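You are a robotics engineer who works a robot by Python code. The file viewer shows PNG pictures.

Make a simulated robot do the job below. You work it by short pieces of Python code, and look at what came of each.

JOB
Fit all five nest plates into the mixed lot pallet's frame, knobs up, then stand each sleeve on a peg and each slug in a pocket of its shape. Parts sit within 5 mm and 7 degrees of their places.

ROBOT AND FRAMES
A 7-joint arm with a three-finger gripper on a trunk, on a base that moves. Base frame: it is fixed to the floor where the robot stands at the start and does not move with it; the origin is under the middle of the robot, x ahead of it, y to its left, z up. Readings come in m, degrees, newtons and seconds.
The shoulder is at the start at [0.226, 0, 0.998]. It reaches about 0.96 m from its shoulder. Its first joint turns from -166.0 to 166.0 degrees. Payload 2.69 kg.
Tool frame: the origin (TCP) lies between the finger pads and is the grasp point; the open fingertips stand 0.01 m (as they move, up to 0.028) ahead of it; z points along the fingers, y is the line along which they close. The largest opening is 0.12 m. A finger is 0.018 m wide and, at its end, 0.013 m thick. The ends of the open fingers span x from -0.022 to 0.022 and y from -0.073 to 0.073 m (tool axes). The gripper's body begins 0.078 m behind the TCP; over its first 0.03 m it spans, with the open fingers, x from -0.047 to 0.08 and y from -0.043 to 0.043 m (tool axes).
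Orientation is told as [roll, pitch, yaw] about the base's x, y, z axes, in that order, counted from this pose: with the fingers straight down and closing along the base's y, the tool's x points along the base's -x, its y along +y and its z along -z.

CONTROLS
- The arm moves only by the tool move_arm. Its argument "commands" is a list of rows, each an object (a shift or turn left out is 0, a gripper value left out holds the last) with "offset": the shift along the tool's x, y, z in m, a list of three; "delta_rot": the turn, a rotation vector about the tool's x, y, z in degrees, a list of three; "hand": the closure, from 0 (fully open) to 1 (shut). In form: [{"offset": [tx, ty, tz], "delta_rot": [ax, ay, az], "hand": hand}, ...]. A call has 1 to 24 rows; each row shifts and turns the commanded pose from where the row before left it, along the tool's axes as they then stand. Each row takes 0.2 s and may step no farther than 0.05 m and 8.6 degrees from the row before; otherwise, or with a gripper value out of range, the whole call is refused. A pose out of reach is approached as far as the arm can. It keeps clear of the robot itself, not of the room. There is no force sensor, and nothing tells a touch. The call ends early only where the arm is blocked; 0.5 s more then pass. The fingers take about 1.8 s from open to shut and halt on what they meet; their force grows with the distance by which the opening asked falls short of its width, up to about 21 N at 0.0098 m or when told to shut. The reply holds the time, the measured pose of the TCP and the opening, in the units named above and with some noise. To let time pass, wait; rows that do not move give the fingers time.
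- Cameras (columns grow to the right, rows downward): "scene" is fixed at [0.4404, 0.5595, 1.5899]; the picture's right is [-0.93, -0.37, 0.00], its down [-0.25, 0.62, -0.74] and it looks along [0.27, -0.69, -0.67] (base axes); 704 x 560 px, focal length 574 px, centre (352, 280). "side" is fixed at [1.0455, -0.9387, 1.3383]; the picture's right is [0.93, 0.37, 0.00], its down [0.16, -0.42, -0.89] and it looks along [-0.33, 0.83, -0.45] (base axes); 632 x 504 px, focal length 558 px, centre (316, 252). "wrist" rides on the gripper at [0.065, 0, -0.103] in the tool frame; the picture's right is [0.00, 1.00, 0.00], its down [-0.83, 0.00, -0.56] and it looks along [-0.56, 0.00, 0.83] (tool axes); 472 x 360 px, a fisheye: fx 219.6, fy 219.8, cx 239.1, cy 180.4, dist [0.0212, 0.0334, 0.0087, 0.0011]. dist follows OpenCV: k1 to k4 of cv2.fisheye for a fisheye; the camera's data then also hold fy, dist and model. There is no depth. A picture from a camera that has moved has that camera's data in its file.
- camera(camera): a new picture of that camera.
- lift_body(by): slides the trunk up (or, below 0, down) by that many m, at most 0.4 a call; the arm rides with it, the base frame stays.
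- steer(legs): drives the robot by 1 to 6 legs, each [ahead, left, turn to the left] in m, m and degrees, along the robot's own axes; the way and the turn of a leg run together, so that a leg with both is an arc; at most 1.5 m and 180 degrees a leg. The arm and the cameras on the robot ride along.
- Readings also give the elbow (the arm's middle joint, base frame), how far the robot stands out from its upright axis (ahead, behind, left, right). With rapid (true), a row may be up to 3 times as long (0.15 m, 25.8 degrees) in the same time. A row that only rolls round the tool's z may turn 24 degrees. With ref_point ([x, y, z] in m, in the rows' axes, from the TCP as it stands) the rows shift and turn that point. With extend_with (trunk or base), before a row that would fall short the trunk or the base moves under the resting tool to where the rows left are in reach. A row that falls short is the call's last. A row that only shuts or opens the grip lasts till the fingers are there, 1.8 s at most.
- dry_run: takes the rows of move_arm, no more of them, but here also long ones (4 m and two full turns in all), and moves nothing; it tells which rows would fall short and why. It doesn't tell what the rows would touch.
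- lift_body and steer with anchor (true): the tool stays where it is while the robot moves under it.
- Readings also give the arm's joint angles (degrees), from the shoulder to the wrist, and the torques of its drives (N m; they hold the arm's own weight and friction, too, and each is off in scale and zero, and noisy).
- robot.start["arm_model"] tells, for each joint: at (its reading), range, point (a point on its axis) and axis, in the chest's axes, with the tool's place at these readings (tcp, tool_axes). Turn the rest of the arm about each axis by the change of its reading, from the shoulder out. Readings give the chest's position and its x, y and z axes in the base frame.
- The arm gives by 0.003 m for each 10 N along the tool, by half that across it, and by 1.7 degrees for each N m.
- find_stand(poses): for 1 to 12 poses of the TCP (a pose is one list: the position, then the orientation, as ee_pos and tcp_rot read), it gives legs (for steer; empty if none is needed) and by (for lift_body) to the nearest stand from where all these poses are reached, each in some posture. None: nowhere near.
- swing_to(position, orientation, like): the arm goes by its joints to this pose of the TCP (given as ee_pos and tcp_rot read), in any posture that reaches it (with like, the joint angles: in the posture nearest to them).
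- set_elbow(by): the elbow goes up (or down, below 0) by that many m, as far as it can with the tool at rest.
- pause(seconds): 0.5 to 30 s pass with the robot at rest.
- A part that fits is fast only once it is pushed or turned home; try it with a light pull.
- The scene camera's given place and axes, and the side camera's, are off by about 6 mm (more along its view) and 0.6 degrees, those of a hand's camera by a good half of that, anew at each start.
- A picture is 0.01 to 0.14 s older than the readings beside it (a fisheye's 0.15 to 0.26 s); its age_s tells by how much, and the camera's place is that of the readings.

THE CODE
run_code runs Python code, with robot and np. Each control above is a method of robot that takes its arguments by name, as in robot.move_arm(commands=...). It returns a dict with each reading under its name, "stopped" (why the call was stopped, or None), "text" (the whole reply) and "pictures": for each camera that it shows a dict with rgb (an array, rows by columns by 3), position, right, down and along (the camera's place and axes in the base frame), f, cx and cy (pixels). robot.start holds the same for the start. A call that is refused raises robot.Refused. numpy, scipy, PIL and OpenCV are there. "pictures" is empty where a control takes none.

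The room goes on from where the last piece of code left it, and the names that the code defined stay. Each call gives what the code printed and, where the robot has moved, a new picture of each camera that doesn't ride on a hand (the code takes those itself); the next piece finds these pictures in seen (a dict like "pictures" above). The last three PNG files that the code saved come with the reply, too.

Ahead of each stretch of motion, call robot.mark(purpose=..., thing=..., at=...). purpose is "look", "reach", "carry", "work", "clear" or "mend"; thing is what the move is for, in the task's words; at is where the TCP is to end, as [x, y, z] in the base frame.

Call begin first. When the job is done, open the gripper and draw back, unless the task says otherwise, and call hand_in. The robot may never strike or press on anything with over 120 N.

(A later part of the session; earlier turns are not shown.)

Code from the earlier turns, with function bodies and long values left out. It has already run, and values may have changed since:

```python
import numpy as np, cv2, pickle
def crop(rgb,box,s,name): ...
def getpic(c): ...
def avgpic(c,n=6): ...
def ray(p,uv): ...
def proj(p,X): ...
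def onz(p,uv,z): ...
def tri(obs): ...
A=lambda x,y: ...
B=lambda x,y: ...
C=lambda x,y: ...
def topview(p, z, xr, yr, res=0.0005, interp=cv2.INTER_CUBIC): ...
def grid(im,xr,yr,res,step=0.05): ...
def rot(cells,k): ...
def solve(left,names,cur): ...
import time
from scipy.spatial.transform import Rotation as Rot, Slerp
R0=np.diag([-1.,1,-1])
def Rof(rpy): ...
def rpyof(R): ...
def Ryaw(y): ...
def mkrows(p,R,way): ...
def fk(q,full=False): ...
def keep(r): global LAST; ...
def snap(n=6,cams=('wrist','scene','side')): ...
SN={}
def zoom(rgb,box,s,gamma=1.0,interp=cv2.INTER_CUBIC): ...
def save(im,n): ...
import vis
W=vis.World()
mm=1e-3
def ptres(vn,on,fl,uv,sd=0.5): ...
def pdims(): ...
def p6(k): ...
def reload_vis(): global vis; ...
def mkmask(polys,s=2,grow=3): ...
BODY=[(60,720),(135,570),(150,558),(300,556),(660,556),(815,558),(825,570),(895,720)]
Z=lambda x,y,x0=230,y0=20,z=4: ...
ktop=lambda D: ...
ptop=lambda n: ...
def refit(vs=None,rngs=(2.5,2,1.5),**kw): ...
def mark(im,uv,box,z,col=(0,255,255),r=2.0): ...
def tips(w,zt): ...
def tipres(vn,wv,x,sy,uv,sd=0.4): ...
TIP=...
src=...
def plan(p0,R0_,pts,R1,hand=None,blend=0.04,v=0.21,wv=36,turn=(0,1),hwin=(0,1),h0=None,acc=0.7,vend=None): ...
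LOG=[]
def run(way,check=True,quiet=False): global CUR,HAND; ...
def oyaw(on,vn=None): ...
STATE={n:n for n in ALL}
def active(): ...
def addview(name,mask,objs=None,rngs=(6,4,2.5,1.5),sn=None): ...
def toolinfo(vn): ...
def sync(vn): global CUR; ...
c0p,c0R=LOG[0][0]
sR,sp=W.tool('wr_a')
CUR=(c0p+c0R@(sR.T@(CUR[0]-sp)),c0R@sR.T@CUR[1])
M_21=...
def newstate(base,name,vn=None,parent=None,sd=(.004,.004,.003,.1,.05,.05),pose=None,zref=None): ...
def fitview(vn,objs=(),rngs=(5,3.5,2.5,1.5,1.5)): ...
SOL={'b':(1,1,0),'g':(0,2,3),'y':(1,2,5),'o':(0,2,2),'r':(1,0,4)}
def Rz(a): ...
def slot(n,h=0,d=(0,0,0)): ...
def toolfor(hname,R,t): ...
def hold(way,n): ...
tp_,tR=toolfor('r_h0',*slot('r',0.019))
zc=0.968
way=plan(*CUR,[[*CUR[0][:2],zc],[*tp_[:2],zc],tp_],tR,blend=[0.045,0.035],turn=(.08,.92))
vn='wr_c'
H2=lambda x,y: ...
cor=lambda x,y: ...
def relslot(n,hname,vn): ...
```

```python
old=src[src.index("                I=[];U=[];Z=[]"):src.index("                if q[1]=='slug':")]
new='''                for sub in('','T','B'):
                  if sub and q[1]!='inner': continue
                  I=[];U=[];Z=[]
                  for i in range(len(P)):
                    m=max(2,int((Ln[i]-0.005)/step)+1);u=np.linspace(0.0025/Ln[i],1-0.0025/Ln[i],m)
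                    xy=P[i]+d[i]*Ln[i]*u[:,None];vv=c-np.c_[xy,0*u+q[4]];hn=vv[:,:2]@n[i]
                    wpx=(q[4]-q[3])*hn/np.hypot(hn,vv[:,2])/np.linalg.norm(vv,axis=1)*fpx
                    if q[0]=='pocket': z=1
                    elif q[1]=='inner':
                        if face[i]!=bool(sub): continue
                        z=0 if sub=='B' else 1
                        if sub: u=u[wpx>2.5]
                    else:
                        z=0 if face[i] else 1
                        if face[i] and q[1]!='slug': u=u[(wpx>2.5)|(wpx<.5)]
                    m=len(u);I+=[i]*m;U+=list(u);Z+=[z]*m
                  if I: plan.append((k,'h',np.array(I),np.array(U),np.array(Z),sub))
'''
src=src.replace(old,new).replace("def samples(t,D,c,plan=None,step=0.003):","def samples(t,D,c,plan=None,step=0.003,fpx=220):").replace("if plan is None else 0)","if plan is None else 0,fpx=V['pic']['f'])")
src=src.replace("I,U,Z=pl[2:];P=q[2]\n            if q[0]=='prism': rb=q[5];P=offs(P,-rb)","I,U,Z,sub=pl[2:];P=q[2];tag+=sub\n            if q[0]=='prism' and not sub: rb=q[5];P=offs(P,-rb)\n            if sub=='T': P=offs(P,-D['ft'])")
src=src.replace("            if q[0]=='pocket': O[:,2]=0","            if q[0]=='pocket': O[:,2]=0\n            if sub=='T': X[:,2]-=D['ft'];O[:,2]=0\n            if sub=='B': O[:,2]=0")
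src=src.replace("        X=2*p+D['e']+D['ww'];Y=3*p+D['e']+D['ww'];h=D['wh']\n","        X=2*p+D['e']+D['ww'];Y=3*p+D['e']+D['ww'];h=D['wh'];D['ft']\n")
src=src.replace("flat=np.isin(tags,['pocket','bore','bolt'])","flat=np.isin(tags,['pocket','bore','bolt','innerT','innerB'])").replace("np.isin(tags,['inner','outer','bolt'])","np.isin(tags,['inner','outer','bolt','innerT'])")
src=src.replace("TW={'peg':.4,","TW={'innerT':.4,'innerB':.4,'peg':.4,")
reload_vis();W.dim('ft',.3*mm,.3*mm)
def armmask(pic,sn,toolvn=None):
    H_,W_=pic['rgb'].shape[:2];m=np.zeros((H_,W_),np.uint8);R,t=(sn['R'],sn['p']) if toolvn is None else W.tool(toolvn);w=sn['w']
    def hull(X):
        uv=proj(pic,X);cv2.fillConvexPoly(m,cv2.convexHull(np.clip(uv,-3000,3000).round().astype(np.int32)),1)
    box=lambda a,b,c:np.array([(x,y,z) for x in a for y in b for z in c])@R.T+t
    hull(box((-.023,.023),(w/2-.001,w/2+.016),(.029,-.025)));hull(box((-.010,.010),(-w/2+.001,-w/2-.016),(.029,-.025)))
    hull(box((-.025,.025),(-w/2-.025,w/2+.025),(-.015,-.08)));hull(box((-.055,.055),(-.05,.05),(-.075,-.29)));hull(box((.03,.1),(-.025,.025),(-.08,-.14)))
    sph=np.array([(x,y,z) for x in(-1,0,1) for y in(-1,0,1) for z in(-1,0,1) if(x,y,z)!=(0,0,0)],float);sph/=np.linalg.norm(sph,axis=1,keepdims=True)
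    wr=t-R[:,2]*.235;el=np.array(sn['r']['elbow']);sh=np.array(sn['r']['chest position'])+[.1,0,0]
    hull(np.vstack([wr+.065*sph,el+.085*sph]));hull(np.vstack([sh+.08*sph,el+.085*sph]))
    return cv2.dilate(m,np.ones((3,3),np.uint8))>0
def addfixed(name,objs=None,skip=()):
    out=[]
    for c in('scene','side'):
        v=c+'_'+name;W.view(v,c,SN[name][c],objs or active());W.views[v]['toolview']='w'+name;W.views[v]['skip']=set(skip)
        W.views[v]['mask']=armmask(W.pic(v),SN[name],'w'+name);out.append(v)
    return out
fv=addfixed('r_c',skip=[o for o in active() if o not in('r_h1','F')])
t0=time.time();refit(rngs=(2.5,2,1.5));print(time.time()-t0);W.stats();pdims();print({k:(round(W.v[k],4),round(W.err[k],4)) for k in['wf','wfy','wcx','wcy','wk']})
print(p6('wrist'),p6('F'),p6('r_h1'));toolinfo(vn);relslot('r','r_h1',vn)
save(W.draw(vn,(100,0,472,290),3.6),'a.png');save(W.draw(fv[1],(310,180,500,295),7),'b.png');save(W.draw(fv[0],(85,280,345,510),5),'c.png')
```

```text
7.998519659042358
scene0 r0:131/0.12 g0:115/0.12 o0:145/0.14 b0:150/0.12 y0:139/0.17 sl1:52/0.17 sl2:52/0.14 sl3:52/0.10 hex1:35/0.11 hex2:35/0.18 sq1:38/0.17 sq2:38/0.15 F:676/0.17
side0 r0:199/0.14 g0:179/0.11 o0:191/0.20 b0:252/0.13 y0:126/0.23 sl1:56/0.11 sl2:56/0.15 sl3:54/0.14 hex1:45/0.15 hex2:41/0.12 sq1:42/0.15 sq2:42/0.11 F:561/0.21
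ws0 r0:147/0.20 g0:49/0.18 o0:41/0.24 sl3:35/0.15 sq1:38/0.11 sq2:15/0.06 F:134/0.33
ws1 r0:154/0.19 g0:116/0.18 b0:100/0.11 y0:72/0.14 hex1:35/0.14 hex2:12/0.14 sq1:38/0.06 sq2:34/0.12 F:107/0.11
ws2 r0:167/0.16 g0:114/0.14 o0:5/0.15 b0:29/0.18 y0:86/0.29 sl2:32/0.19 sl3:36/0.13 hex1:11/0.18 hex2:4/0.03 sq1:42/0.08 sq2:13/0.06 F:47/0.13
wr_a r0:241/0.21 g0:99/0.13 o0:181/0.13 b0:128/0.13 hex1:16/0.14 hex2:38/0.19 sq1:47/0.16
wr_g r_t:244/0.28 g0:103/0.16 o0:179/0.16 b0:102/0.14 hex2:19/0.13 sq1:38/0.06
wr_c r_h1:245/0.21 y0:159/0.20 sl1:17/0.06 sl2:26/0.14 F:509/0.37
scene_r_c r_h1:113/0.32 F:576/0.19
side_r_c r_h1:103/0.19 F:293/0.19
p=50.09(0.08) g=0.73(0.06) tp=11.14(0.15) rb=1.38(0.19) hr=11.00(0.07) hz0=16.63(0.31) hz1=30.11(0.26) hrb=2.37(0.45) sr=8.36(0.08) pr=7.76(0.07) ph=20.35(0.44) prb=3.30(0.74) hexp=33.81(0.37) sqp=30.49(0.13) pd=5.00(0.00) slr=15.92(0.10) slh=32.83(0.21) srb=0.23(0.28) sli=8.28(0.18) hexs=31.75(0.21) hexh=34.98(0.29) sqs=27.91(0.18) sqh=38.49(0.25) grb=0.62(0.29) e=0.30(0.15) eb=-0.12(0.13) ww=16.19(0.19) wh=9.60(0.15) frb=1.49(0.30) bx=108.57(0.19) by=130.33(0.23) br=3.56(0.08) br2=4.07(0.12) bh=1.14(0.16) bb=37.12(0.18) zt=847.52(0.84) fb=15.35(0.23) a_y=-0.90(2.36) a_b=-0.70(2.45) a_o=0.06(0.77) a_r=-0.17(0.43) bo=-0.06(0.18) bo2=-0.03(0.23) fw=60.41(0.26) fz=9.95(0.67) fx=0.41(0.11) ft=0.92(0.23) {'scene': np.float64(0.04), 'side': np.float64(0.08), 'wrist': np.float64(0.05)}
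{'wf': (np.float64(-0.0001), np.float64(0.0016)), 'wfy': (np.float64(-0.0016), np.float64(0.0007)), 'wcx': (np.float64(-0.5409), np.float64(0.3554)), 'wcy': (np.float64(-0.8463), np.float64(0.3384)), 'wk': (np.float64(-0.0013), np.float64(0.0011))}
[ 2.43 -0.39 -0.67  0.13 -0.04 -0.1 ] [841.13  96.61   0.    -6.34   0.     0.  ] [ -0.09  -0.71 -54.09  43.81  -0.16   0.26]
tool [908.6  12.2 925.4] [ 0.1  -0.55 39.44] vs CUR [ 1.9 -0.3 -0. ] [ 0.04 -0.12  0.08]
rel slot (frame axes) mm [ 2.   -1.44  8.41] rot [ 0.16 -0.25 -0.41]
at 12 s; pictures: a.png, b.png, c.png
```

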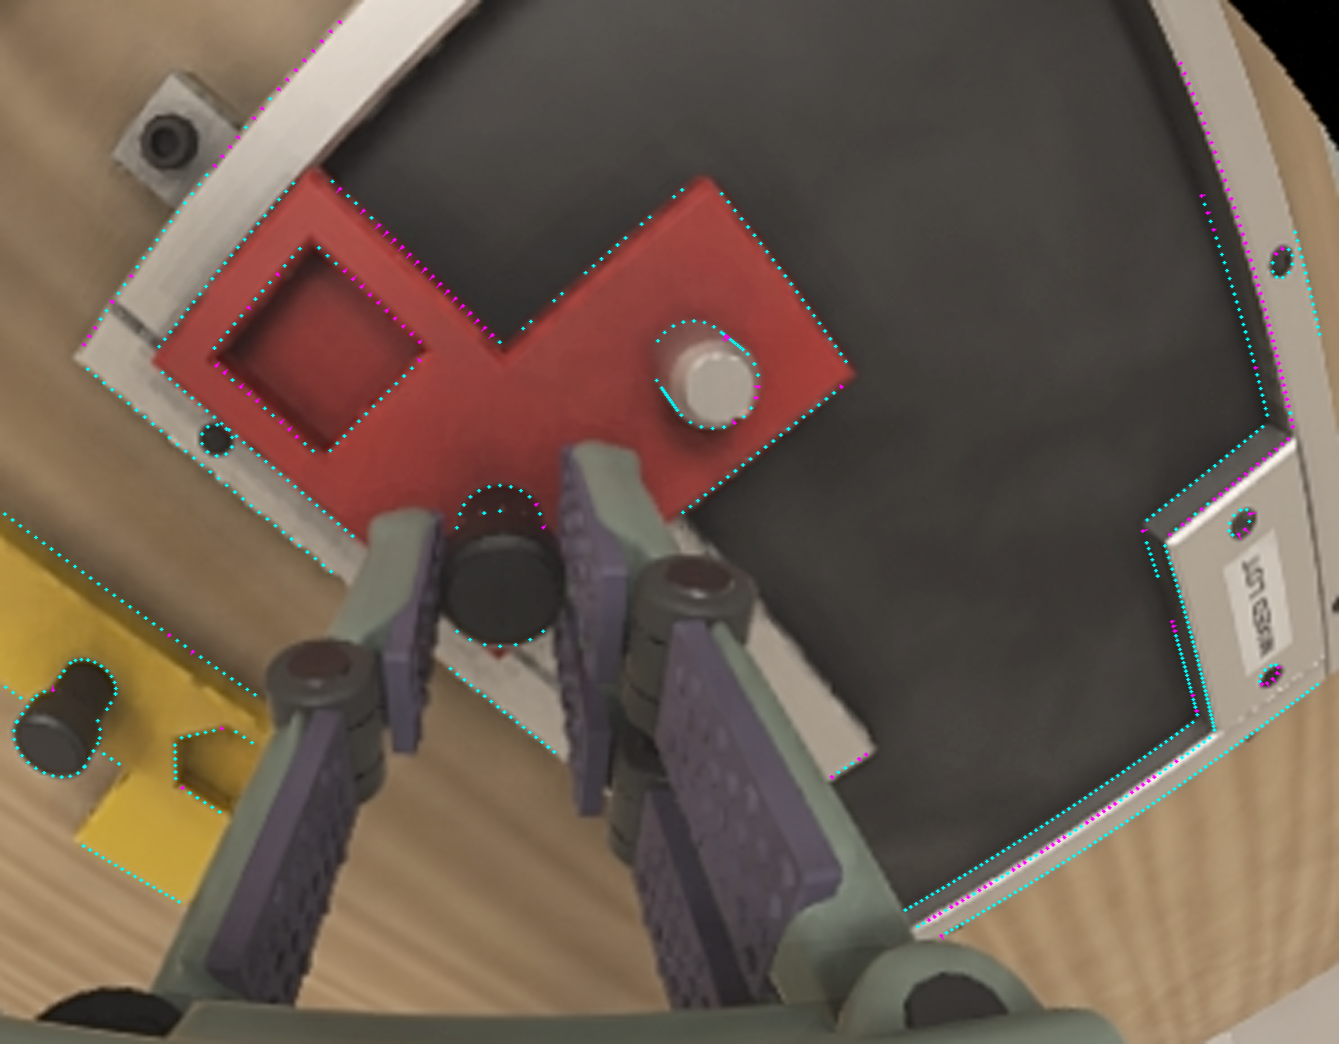

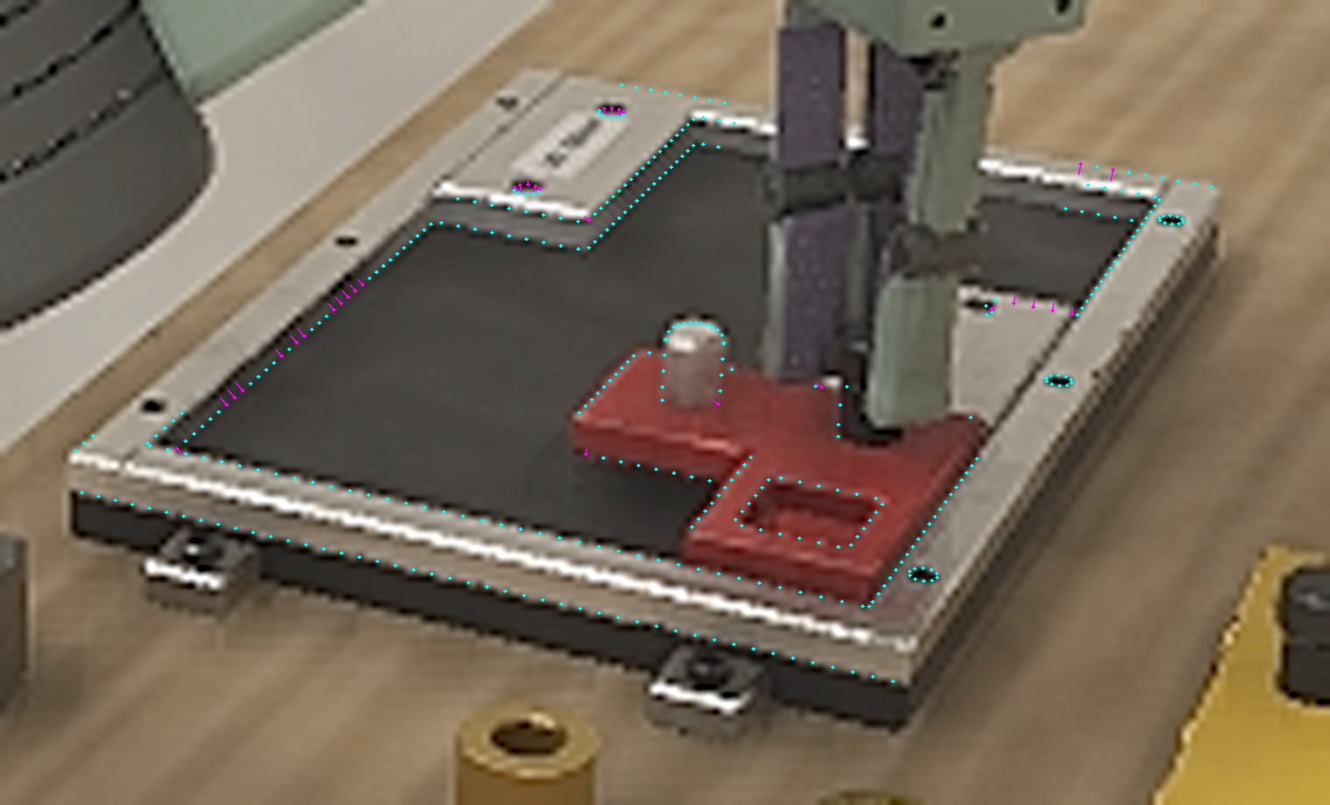

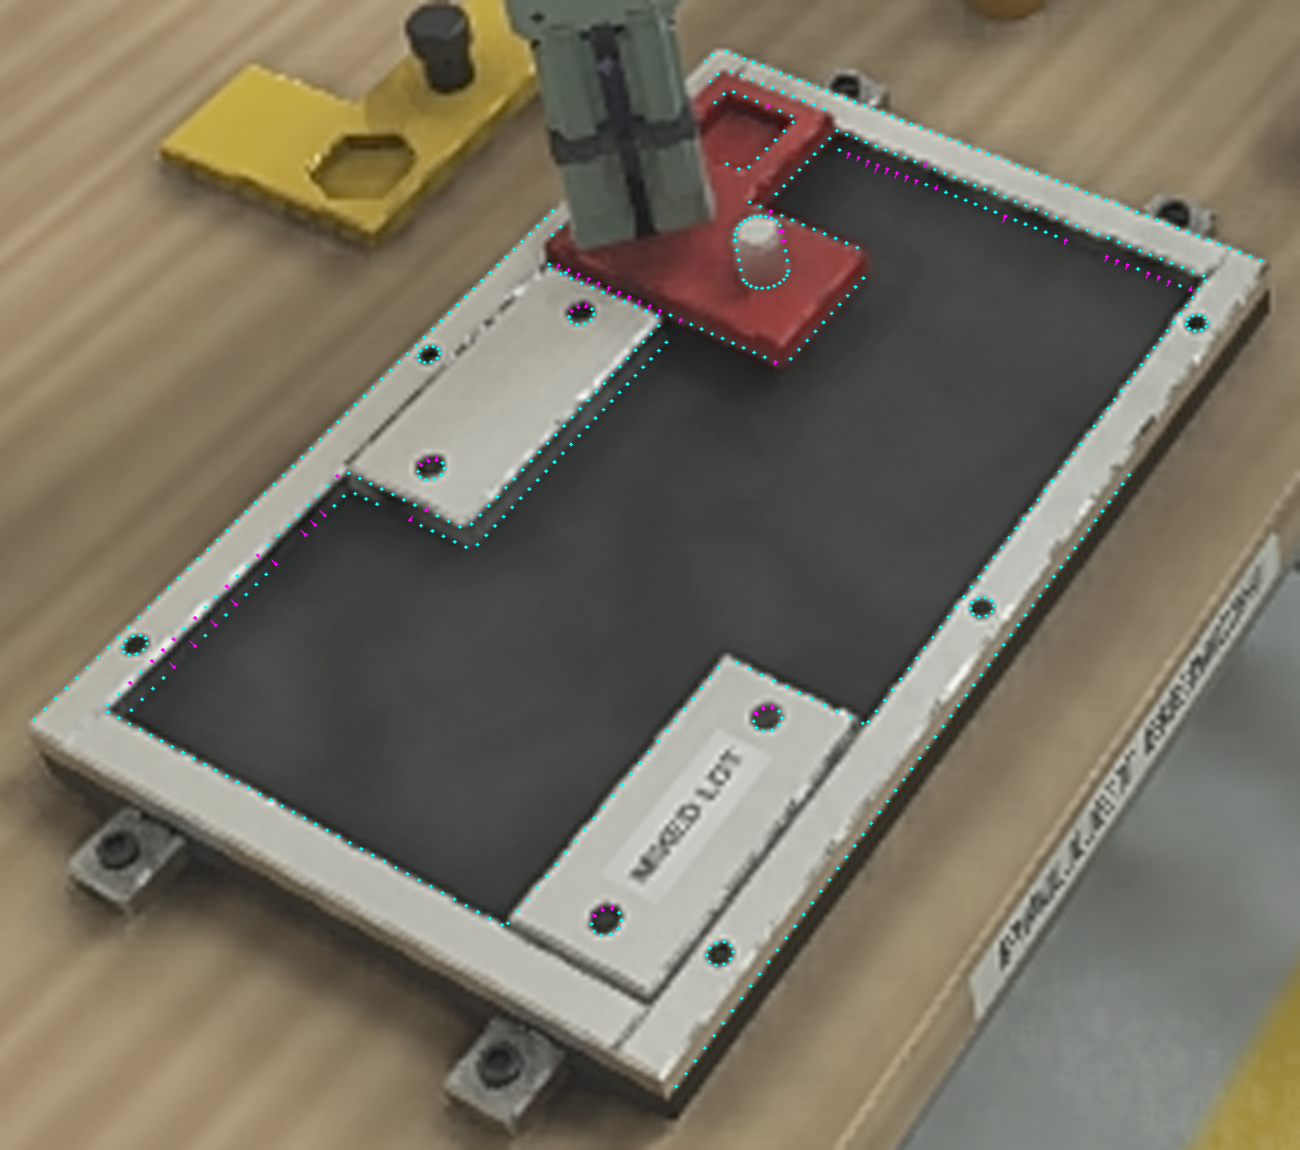

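```python
a=src.index("        P=FREE*p;d,n=normals(FREE)");b=src.index("        return L\ndef solids")
src=src[:a]+'''        X=2*p+D['e'];Y=3*p+D['e'];w=D['ww'];h=D['wh'];D['ft'];e=D['eb'];hb=D['bkh']
        L=[('prism','inner',rect(-X,X,-Y,Y)[::-1],0,h,D['frb']),('prism','outer',rect(-X-w,X+w,-Y-w,Y+w),0,h,D['frb'])]
        L+=[('prism','block',rect(p+e,2*p-e,-p+e,p-e),0,hb,D['frb'],[1]),('prism','block',rect(-2*p+e,-p-e,p+e,3*p-e),0,hb,D['frb'],[2,3])]
        for sx in(-1,1):
            for sy in(-1,0,1): L.append(('circ','bolt',(sx*D['bx'],sy*D['by']),D['br'],h+D['bh']))
        for cx,cy in((1.5,0),(-1.5,2)):
            for s in(-1,1): L.append(('circ','bolt',(cx*p,cy*p+s*D['bb']),D['br2'],hb+D['bh']))
'''+src[b:]
src=src.replace(",rect(p+e,X,-p+e,p-e),rect(-X,-p-e,p+e,Y)): L.append((r,0,h,'wall'))","): L.append((r,0,h,'wall'))\n        for r in(rect(p+e,X,-p+e,p-e),rect(-X,-p-e,p+e,Y)): L.append((r,0,D['bkh'],'block'))")
src=src.replace("if sub and q[1]!='inner': continue","if sub and q[1] not in('inner','block'): continue").replace("                    elif q[1]=='inner':\n","                    elif q[1] in('inner','block'):\n                        if q[1]=='block' and i in q[6]: continue\n")
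src=src.replace("['pocket','bore','bolt','innerT','innerB']","['pocket','bore','bolt','innerT','innerB','blockT','blockB']").replace("big=so[3] in('plate','wall')","big=so[3] in('plate','wall','block')").replace("|((so[3]=='plate')&(tags=='pocket'))","|((so[3]=='block')&np.isin(tags,['bolt','blockT']))|((so[3]=='plate')&(tags=='pocket'))")
src=src.replace("TW={'innerT':.4,'innerB':.4,","TW={'blockT':.3,'blockB':.5,'innerT':.2,'innerB':.3,")
reload_vis();W.dim('bkh',11*mm,1.5*mm);W.m['wcx']=W.m['wcy']=-.5;W.sd['wcx']=W.sd['wcy']=.4;W.obs={}
refit(rngs=(2.5,2,1.5,1.5));W.stats();pdims();print({k:(round(W.v[k],4),round(W.err[k],4)) for k in['wf','wfy','wcx','wcy','wk']})
print(p6('wrist'),p6('F'),p6('r_h1'));toolinfo(vn);relslot('r','r_h1',vn)
save(W.draw(vn,(100,0,472,290),3.6),'a.png');save(W.draw(fv[0],(85,280,345,510),5),'c.png')
```

```text
scene0 r0:131/0.12 g0:114/0.11 o0:144/0.14 b0:150/0.11 y0:141/0.16 sl1:52/0.18 sl2:52/0.14 sl3:52/0.11 hex1:35/0.10 hex2:35/0.18 sq1:38/0.17 sq2:38/0.15 F:695/0.12
side0 r0:199/0.15 g0:179/0.10 o0:191/0.18 b0:254/0.13 y0:126/0.26 sl1:56/0.10 sl2:56/0.16 sl3:54/0.16 hex1:45/0.15 hex2:41/0.13 sq1:42/0.15 sq2:42/0.14 F:583/0.13
ws0 r0:149/0.21 g0:48/0.15 o0:40/0.21 sl3:34/0.16 sq1:38/0.12 sq2:16/0.07 F:153/0.25
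ws1 r0:153/0.20 g0:116/0.17 b0:100/0.12 y0:72/0.15 hex1:35/0.15 hex2:12/0.14 sq1:38/0.08 sq2:34/0.15 F:107/0.15
ws2 r0:167/0.17 g0:114/0.15 o0:5/0.14 b0:29/0.18 y0:85/0.26 sl2:32/0.21 sl3:36/0.13 hex1:11/0.22 hex2:4/0.03 sq1:42/0.07 sq2:13/0.05 F:48/0.13
wr_a r0:241/0.20 g0:99/0.12 o0:181/0.13 b0:128/0.13 hex1:16/0.15 hex2:38/0.19 sq1:47/0.16
wr_g r_t:244/0.23 g0:103/0.16 o0:182/0.16 b0:100/0.13 hex2:19/0.15 sq1:38/0.05
wr_c r_h1:222/0.18 y0:159/0.20 sl1:16/0.05 sl2:26/0.15 F:511/0.25
scene_r_c r_h1:103/0.26 F:595/0.13
side_r_c r_h1:103/0.15 F:312/0.12
p=50.04(0.07) g=0.68(0.06) tp=11.07(0.15) rb=1.33(0.19) hr=11.01(0.07) hz0=16.81(0.31) hz1=30.09(0.26) hrb=2.25(0.45) sr=8.32(0.08) pr=7.77(0.07) ph=20.28(0.44) prb=3.17(0.74) hexp=33.75(0.36) sqp=30.30(0.13) pd=5.00(0.00) slr=15.94(0.10) slh=32.85(0.21) srb=0.27(0.28) sli=8.29(0.18) hexs=31.78(0.21) hexh=34.90(0.29) sqs=27.87(0.18) sqh=38.52(0.25) grb=0.62(0.29) e=0.53(0.13) eb=0.17(0.13) ww=16.23(0.19) wh=9.27(0.16) frb=1.33(0.31) bx=108.58(0.19) by=130.23(0.23) br=3.57(0.08) br2=4.61(0.09) bh=1.12(0.16) bb=37.06(0.14) zt=847.61(0.83) fb=15.45(0.23) a_y=-0.72(2.31) a_b=-0.67(2.45) a_o=0.06(0.77) a_r=0.11(0.43) bo=0.00(1.00) bo2=0.00(1.00) fw=60.51(0.25) fz=9.99(0.67) fx=0.40(0.11) ft=0.29(0.24) bkh=11.06(0.17) {'scene': np.float64(0.01), 'side': np.float64(0.09), 'wrist': np.float64(0.05)}
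{'wf': (np.float64(0.0005), np.float64(0.0016)), 'wfy': (np.float64(-0.0012), np.float64(0.0007)), 'wcx': (np.float64(-0.6229), np.float64(0.2732)), 'wcy': (np.float64(-0.4813), np.float64(0.2641)), 'wk': (np.float64(-0.0004), np.float64(0.001))}
[ 2.57 -0.56 -0.96  0.05 -0.01 -0.09] [841.    96.47   0.    -6.32   0.     0.  ] [ -0.23  -0.72 -53.73  43.69  -0.17  -0.1 ]
tool [908.6  12.3 925.6] [ 0.08 -0.5  39.46] vs CUR [ 1.8 -0.2  0.2] [ 0.02 -0.07  0.1 ]
rel slot (frame axes) mm [ 2.01 -1.48  8.76] rot [ 0.37 -0.48 -0.54]
at 12 s; pictures: a.png, c.png
```

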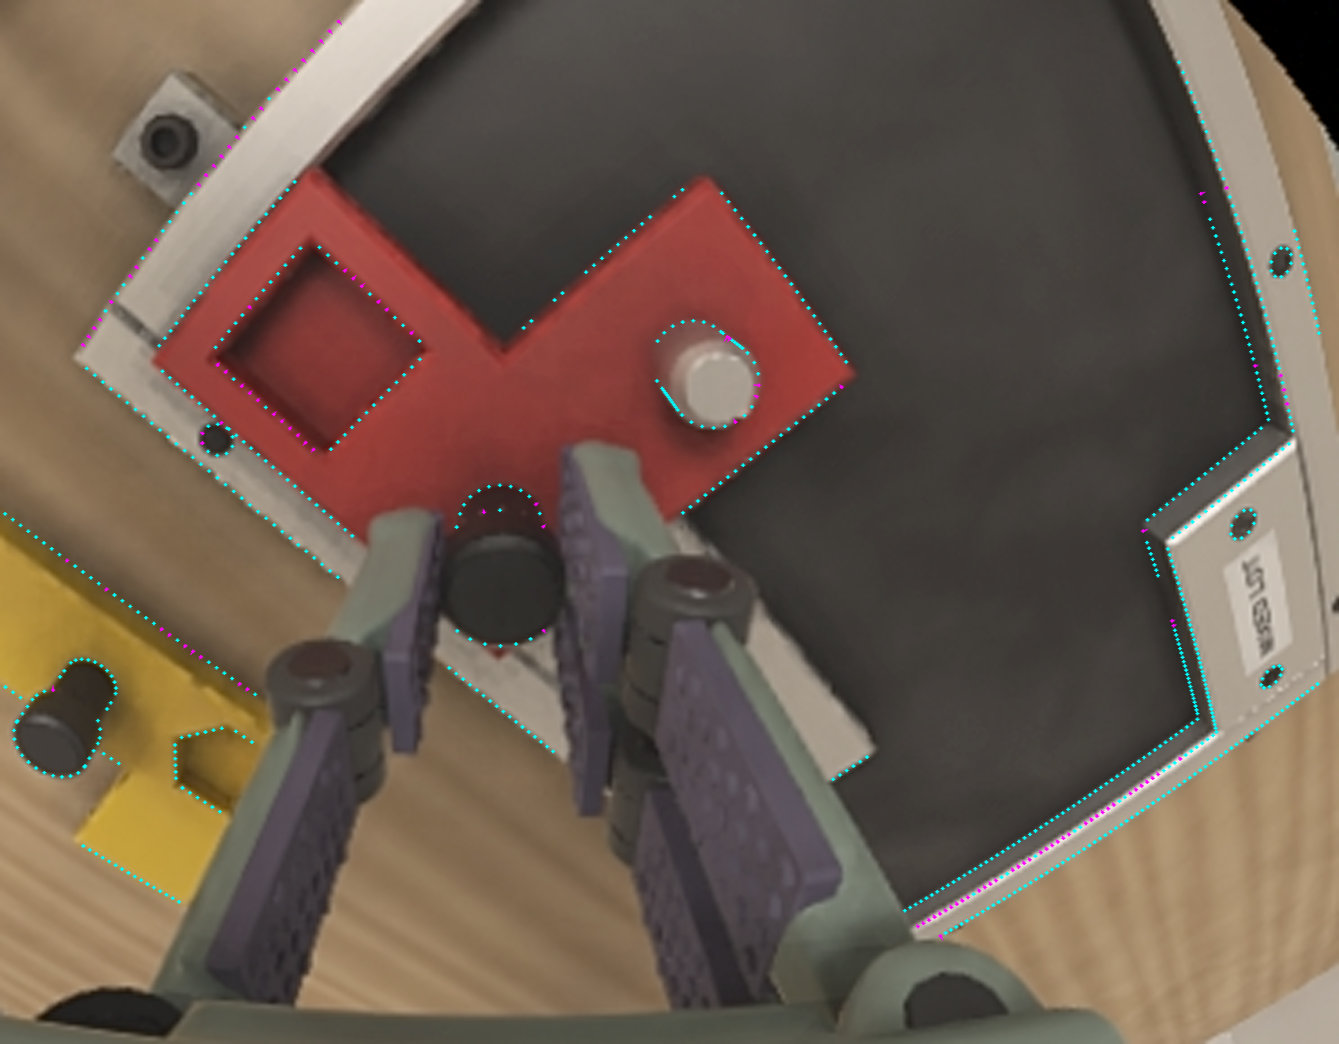

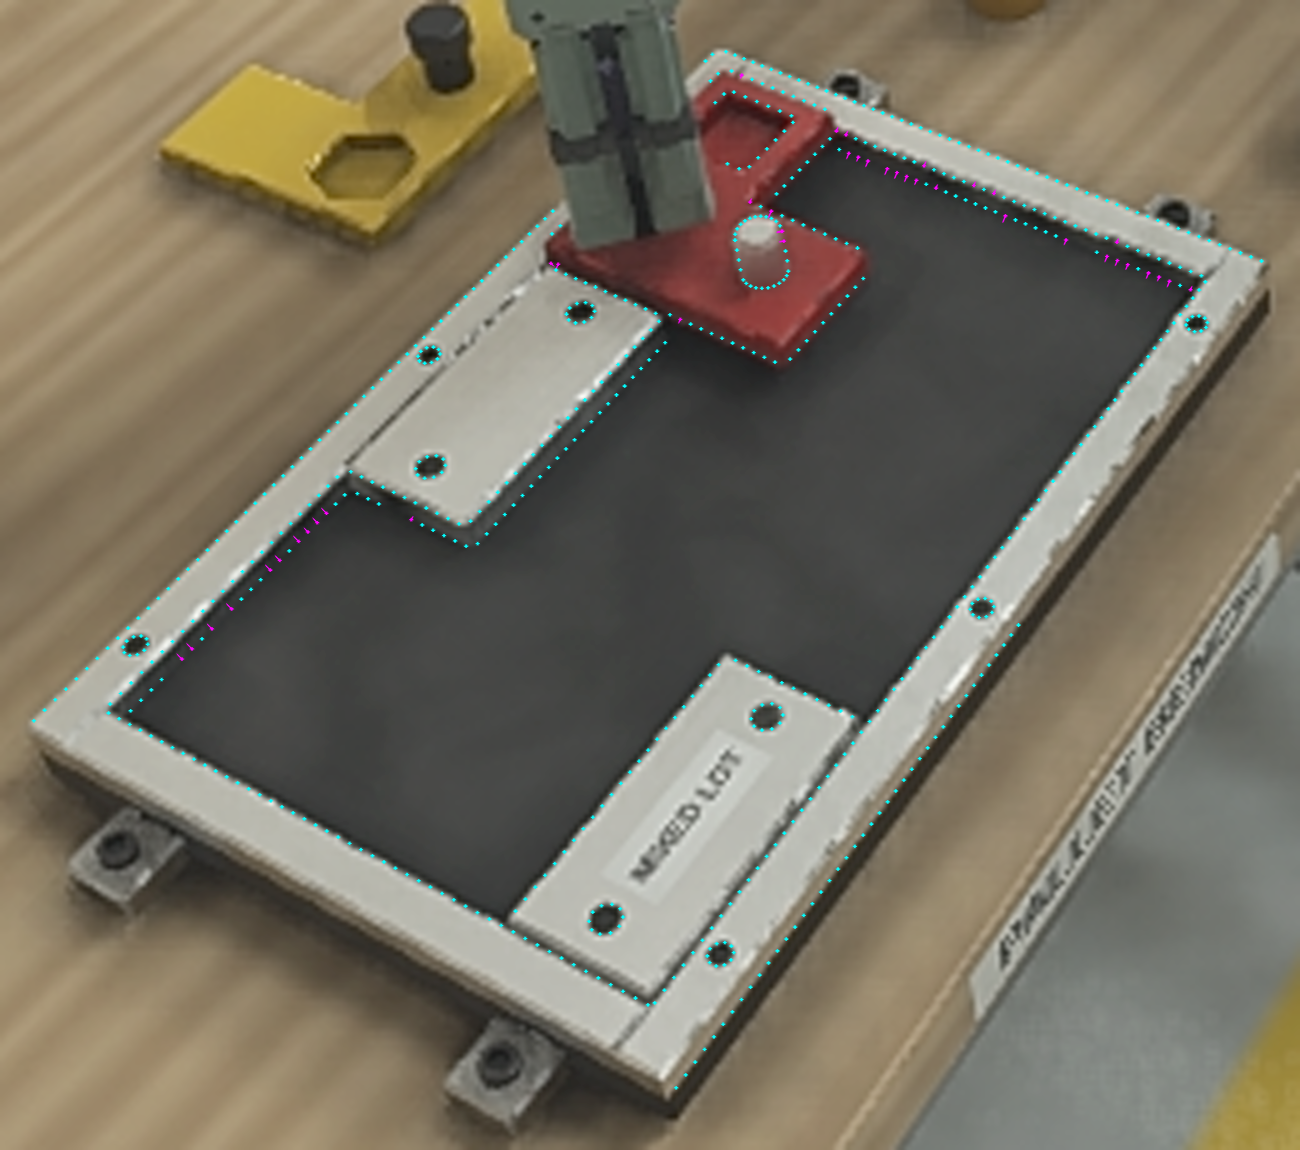

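```python
def corrected(vn,tp_,tR):
    R,t=W.tool(vn)
    return CUR[0]+(tp_-t),tR@R.T@CUR[1]
tp_,tR=corrected(vn,*toolfor('r_h1',*slot('r',0.0095)));print((tp_-CUR[0])*1e3,rpyof(tR))
r=run([(tp_,tR,None)]*2)
SN['r_d']=snap(6)
def heldview(name,base,hname,mask,fixed=True,sd=(.003,.003,.01,.05,.1,.1)):
    global vn
    prev=vn;old=STATE[base];newstate(base,hname,prev,'hand',sd=sd);vn='w'+name
    W.view(vn,'wrist',SN[name]['wrist'],active(),mask)
    W.views[vn]['skip']={hname};fitview(vn,rngs=(5,3,2));W.views[vn]['skip']=set()
    # coarse search on slip along the fingers
    best=[];z0=W.v[(hname,2)]
    for dz in np.arange(-.014,.0081,.001):
        W.v[(hname,2)]=z0+dz;W.measure(vn,2.0,only=[hname]);o=W.obs.get((vn,hname))
        best.append((0 if o is None else float((o['w']*np.exp(-.5*(W.res((vn,hname))/.8)**2)).sum()),dz))
    W.v[(hname,2)]=z0+max(best)[1]
    fitview(vn,[hname],rngs=(3,2.5,1.5,1.5))
    if fixed:
        fv=addfixed(name,skip=[o for o in active() if o not in(hname,'F')])
        for rng in(2,1.5):
            for v in fv+[vn]:W.measure(v,rng)
            W.solve(free=lambda k:isinstance(k,tuple) and k[0] in(vn,hname),keys=[k for k in W.obs if k[0]==vn or k[1]==hname],c=rng/3)
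        W.stats(fv)
    W.stats([vn]);toolinfo(vn);print('in hand before',p6(old),'now',p6(hname))
heldview('r_d','r0','r_h2',M_21);relslot('r','r_h2',vn)
save(W.draw(vn,(100,0,472,290),3.6),'a.png')
```

```text
[-1.34962785  1.98118525  0.73873357] [ 0.15555892  0.17240819 39.89518694]
2 rows; stopped None t 12.6 ee [0.9098, 0.013, 0.9265] [0.3, -0.2, 39.6] err [ 4.4 -1.4  0.4] w 0.0217 q [31.8, 112.8, -74.9, 100.1, 115.7, -99.4, 33.7] elbow [0.7764, -0.3158, 1.0889] tq [-0.41, 14.01, 7.7, -4.31, -0.17, 0.31, 0.13]
scene_r_d r_h2:91/1.11 F:595/0.13
side_r_d r_h2:101/0.35 F:314/0.12
wr_d r_h2:220/0.32 y0:158/0.22 sl1:17/0.11 sl2:23/0.27 F:516/0.28
tool [908.8  12.3 925.2] [ 0.24 -0.34 39.49] vs CUR [ 3.4 -2.1 -1. ] [ 0.08 -0.51 -0.41]
in hand before [ -0.23  -0.72 -53.73  43.69  -0.17  -0.1 ] now [ -0.28  -0.68 -53.32  43.21  -0.27  -0.57]
rel slot (frame axes) mm [ 1.96 -1.46  8.78] rot [ 0.64 -0.65 -0.99]
at 13 s; pictures: scene, side, a.png
```

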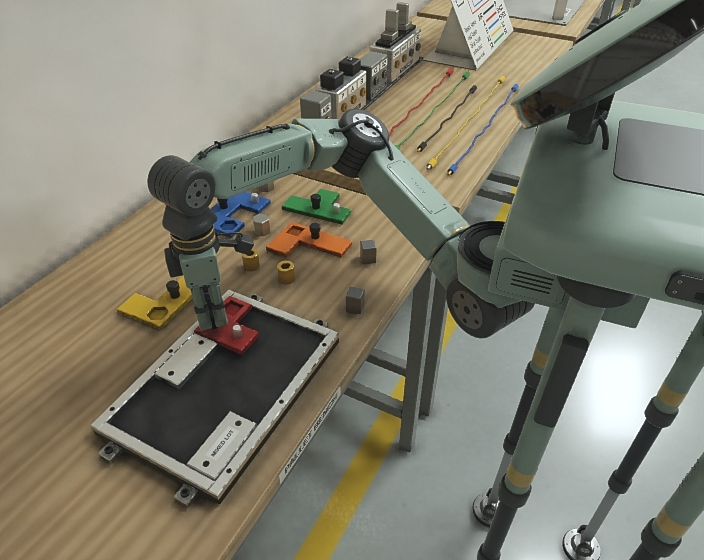

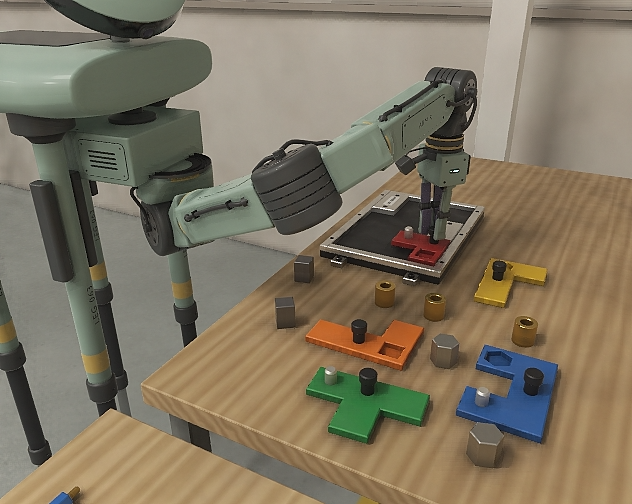

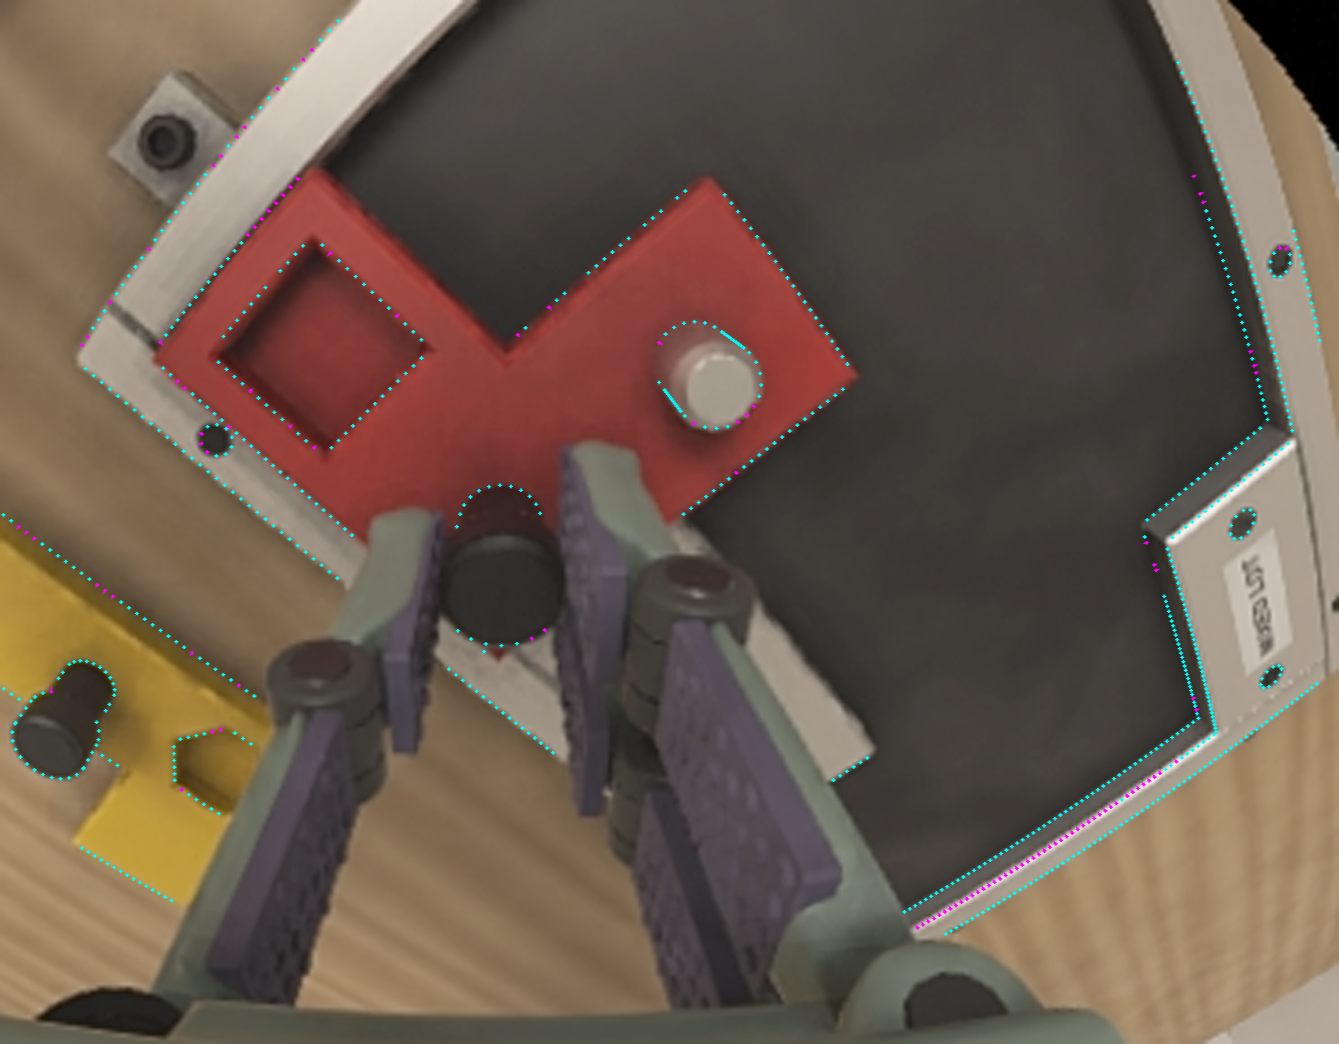

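```python
print([SN['r_d'][c]['age_s'] for c in('wrist','scene','side')])
def dropview(name):
    for v in('w'+name,'scene_'+name,'side_'+name):
        if v in W.views:
            del W.views[v]
            for k in[k for k in W.obs if k[0]==v]: del W.obs[k]
r=keep(robot.pause(seconds=0.6));print(r['text'])
SN['r_e']=snap(6)
heldview('r_e','r0','r_h3',M_21);relslot('r','r_h3',vn)
dropview('r_d')
save(W.draw(vn,(100,0,472,290),3.6),'a.png')
save(np.hstack([zoom(SN[k]['scene']['rgb'],(180,280,270,370),5,0.7) for k in('r_c','r_d','r_e')]),'b.png')
save(np.hstack([zoom(SN[k]['side']['rgb'],(380,200,470,290),5,0.7) for k in('r_c','r_d','r_e')]),'c.png')
```

```text
[0.207, 0.037, 0.036]
clock: 13.2
ee_pos: [0.9098, 0.013, 0.9264]
tcp_rot: [0.3, -0.2, 39.6]
grip_width: 0.0217
joint angles: [31.8, 112.8, -74.9, 100.2, 115.7, -99.4, 33.7]
joint torques: [-0.28, 14.38, 7.62, -5.14, -0.28, 0.26, 0.06]
elbow: [0.7764, -0.3158, 1.0889]
trunk travel left (down, up): [-0.515, 0.098]
robot x, y, heading: [0.2563, -0.1644, -0.6]
stands out: [0.7, 0.306, 0.306, 0.306]
chest position: [0.3813, -0.1686, 0.9383]
chest axes: [[1.0, -0.0069, -0.0001], [0.0069, 1.0, 0.0], [0.0001, 0.0, 1.0]]
scene_r_e r_h3:103/0.38 F:593/0.13
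side_r_e r_h3:85/0.20 F:315/0.12
wr_e r_h3:220/0.27 y0:162/0.16 sl1:16/0.07 sl2:22/0.11 F:524/0.28
tool [908.4  13.5 925.7] [ 0.36  0.05 39.92] vs CUR [ 3.  -1.  -0.4] [ 0.2  -0.12  0.03]
in hand before [ -0.28  -0.68 -53.32  43.21  -0.27  -0.57] now [  0.16  -0.35 -55.73  43.45  -0.09  -0.88]
rel slot (frame axes) mm [1.1  0.04 6.93] rot [ 0.78 -0.37 -0.32]
at 13 s; pictures: scene, side, a.png, b.png, c.png
```

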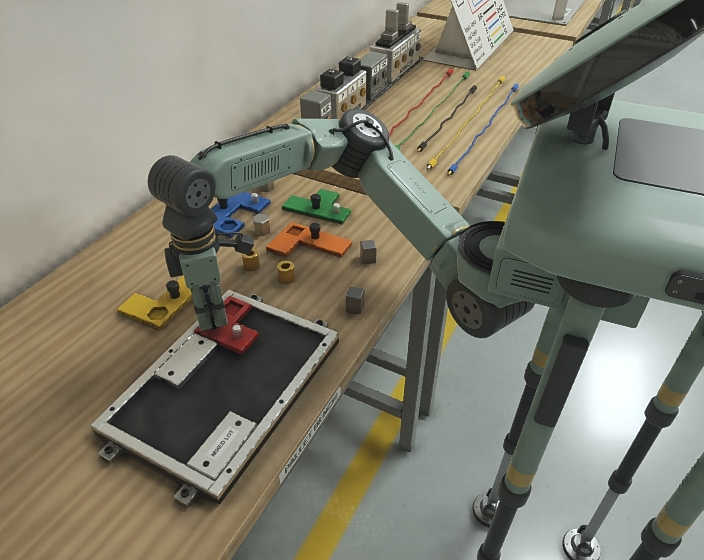

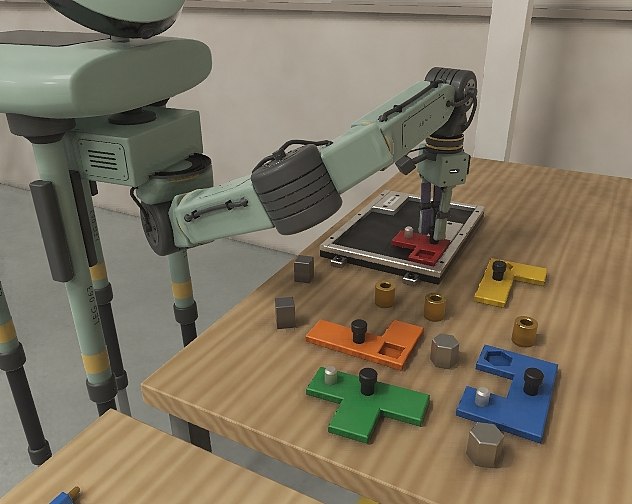

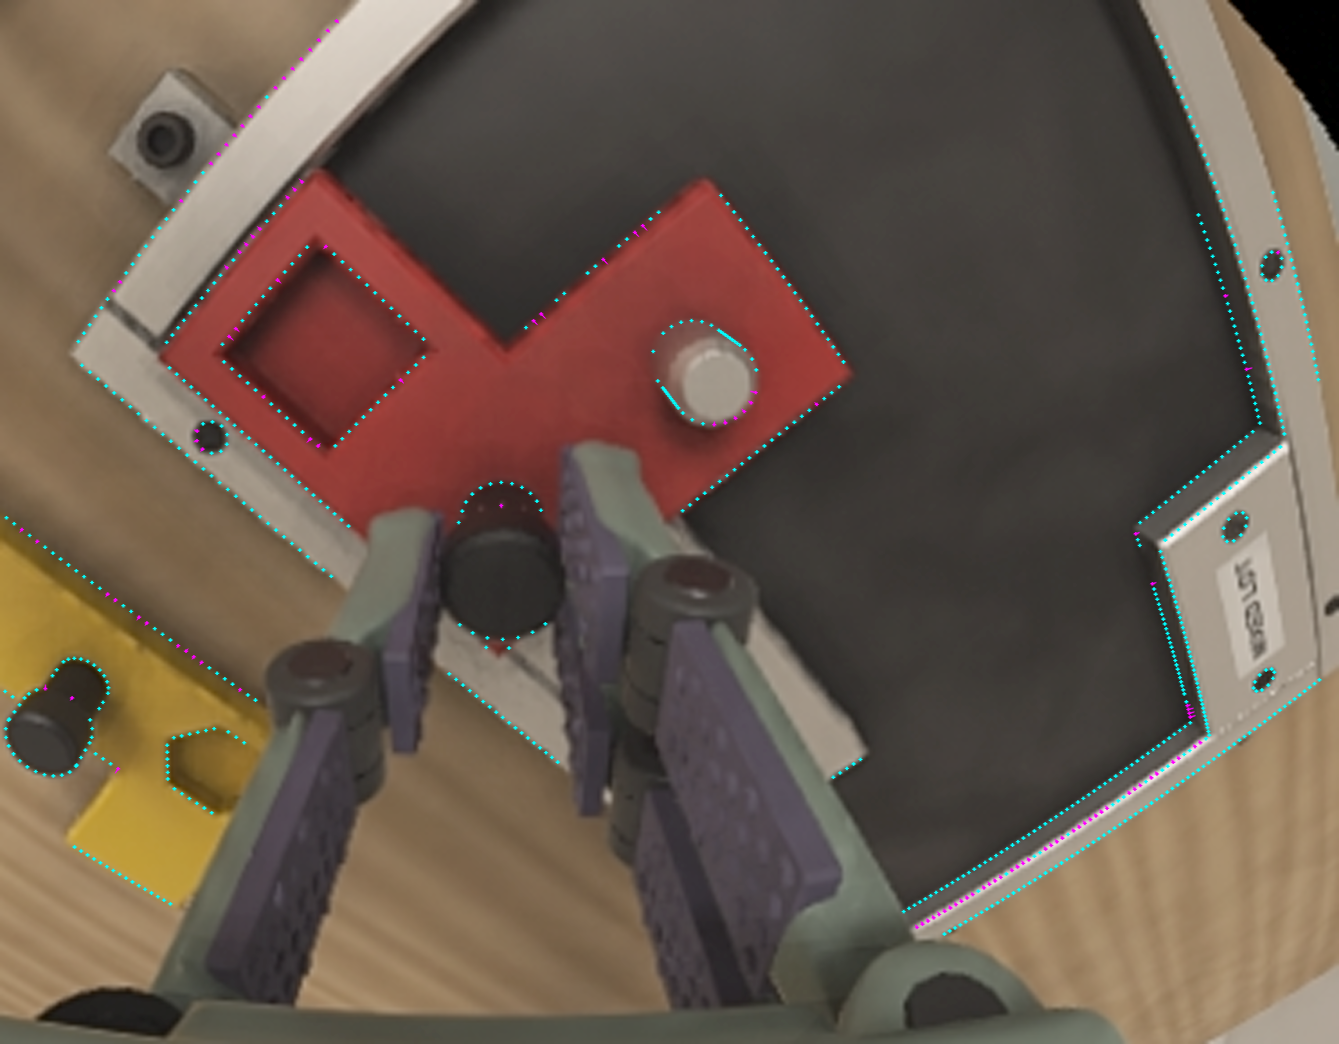

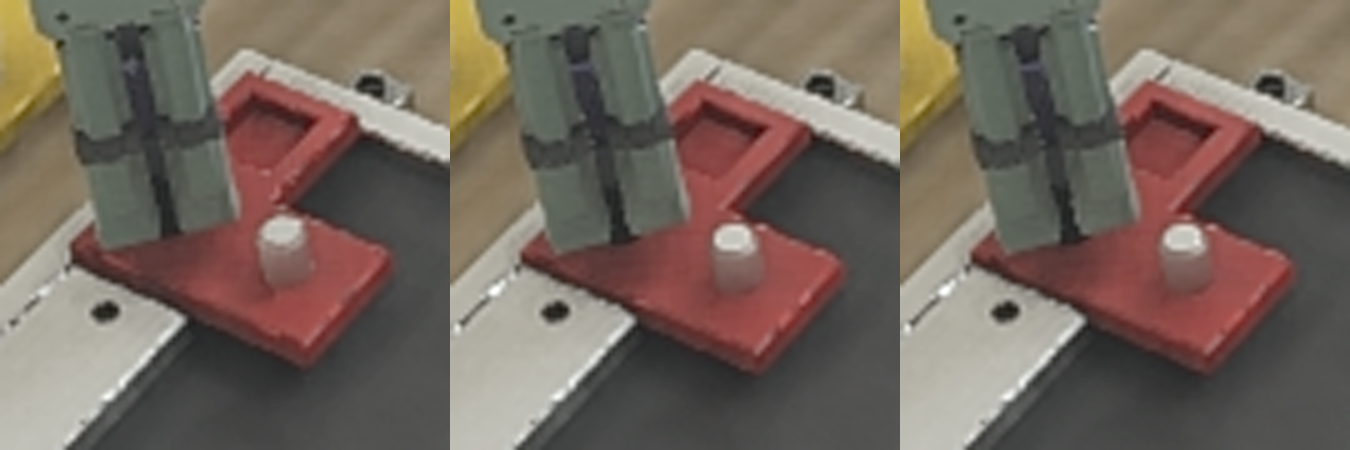

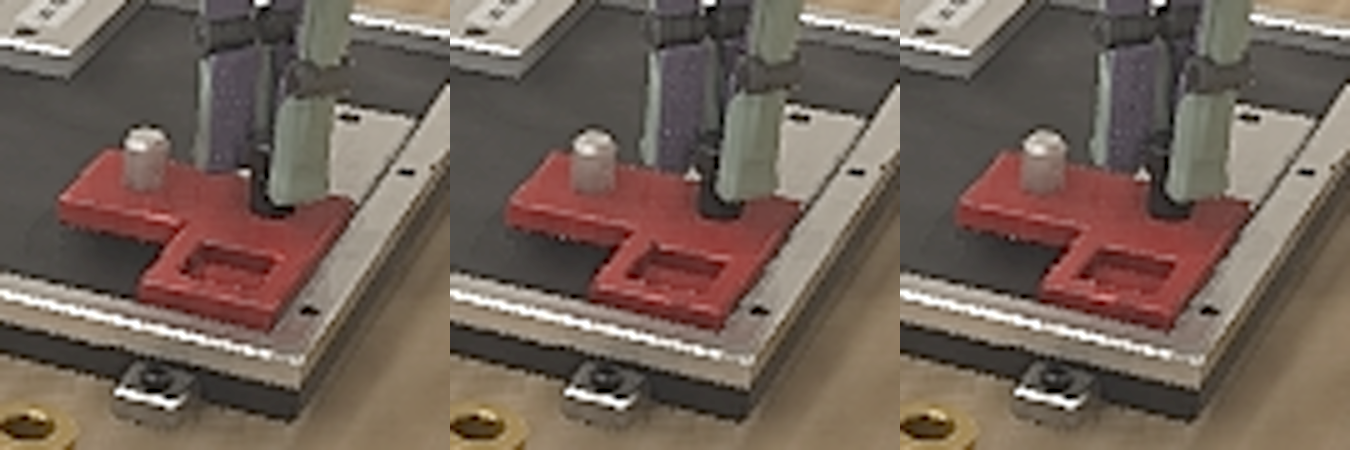

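```python
def dimg(a,b,box,z): 
    d=np.clip(128+4*(a.astype(float)-b),0,255).astype(np.uint8);return zoom(d,box,z)
save(np.hstack([dimg(SN['r_e']['scene']['rgb'],SN['r_d']['scene']['rgb'],(160,240,280,370),5),dimg(SN['r_e']['side']['rgb'],SN['r_d']['side']['rgb'],(370,160,490,290),5)]),'a.png')
save(np.hstack([zoom(SN[k]['wrist']['rgb'],(190,115,290,235),4.5,0.55) for k in('r_g','r_c','r_e')]),'b.png')
for c,l in LOG: print(l['clock'],l['grip_width'],l['joint angles'],l['joint torques'],l['chest position'])
for k in('s2','r_a','r_g','r_c','r_d','r_e'):
    l=SN[k]['r'];P,R=fk(l['joint angles']);Ac=np.array(l['chest axes']);Ac=Ac.T if Ac[0,1]>0 else Ac.T
    pw=SN[k]['wrist'];Rc=np.c_[pw['right'],pw['down'],pw['along']];Rt=Rc@vis.RC.T
    print(k,'fk',((Ac@P+l['chest position'])*1e3).round(1),'ee',np.array(l['ee_pos'])*1e3,l['tcp_rot'],'cam',((pw['position']-Rt@vis.TC)*1e3).round(1),rpyof(Rt).round(2),'BA',(W.tool('w'+k)[1]*1e3).round(1) if 'w'+k in W.views else '',rpyof(W.tool('w'+k)[0]).round(2) if 'w'+k in W.views else '')
```

```text
6.1 0.0508 [112.9, 110.7, -61.8, 121.3, 123.0, -101.3, 68.4] [-0.13, 10.06, 6.64, -6.25, -0.04, 0.14, 0.09] [0.38, -0.1698, 0.9381]
7.9 0.0208 [114.1, 107.7, -65.7, 126.3, 118.5, -97.3, 69.4] [-0.3, 11.39, 6.69, -5.31, -0.07, 0.1, -0.02] [0.3817, -0.1693, 0.9382]
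12.0 0.0217 [32.3, 112.8, -74.8, 100.7, 115.4, -98.9, 34.1] [0.77, 13.88, 7.3, -5.4, -0.53, 0.07, 0.1] [0.3812, -0.1685, 0.9383]
12.6 0.0217 [31.8, 112.8, -74.9, 100.1, 115.7, -99.4, 33.7] [-0.41, 14.01, 7.7, -4.31, -0.17, 0.31, 0.13] [0.3813, -0.1685, 0.9382]
s2 fk [ 694.6 -543.5 1015.2] ee [ 696.2 -543.4 1014.6] [0.0, -0.2, -0.3] cam [ 696.2 -543.6 1013.1] [ 0.07  0.12 -0.18] BA [ 696.3 -543.2 1013.4] [-0.02  0.04 -0.07]
r_a fk [ 720.4 -414.9  934.1] ee [ 721.9 -414.3  934.4] [-0.1, 0.2, -51.8] cam [ 721.5 -414.1  934.1] [ -0.02   0.3  -51.46] BA [ 721.9 -415.1  934.5] [ -0.07   0.24 -51.57]
r_g fk [ 719.9 -413.9  891.8] ee [ 719.7 -413.8  891.5] [0.3, -0.4, -51.7] cam [ 719.7 -414.7  892.9] [  0.33  -0.37 -51.52] BA [ 719.3 -414.4  891.4] [  0.33  -0.39 -51.5 ]
r_c fk [909.3  12.8 925.6] ee [908.5  13.1 926.2] [0.2, -0.6, 39.1] cam [908.6  12.6 924.6] [ 0.21 -0.63 39.47] BA [908.6  12.3 925.6] [ 0.08 -0.5  39.46]
r_d fk [909.2  14.1 926.3] ee [909.8  13.  926.5] [0.3, -0.2, 39.6] cam [909.   12.7 926.2] [ 0.32  0.01 39.93] BA  
r_e fk [908.7  14.1 926.1] ee [909.8  13.  926.4] [0.3, -0.2, 39.6] cam [909.   12.6 926.1] [ 0.35 -0.04 39.91] BA [908.4  13.5 925.7] [ 0.36  0.05 39.92]
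at 13 s; pictures: a.png, b.png
```

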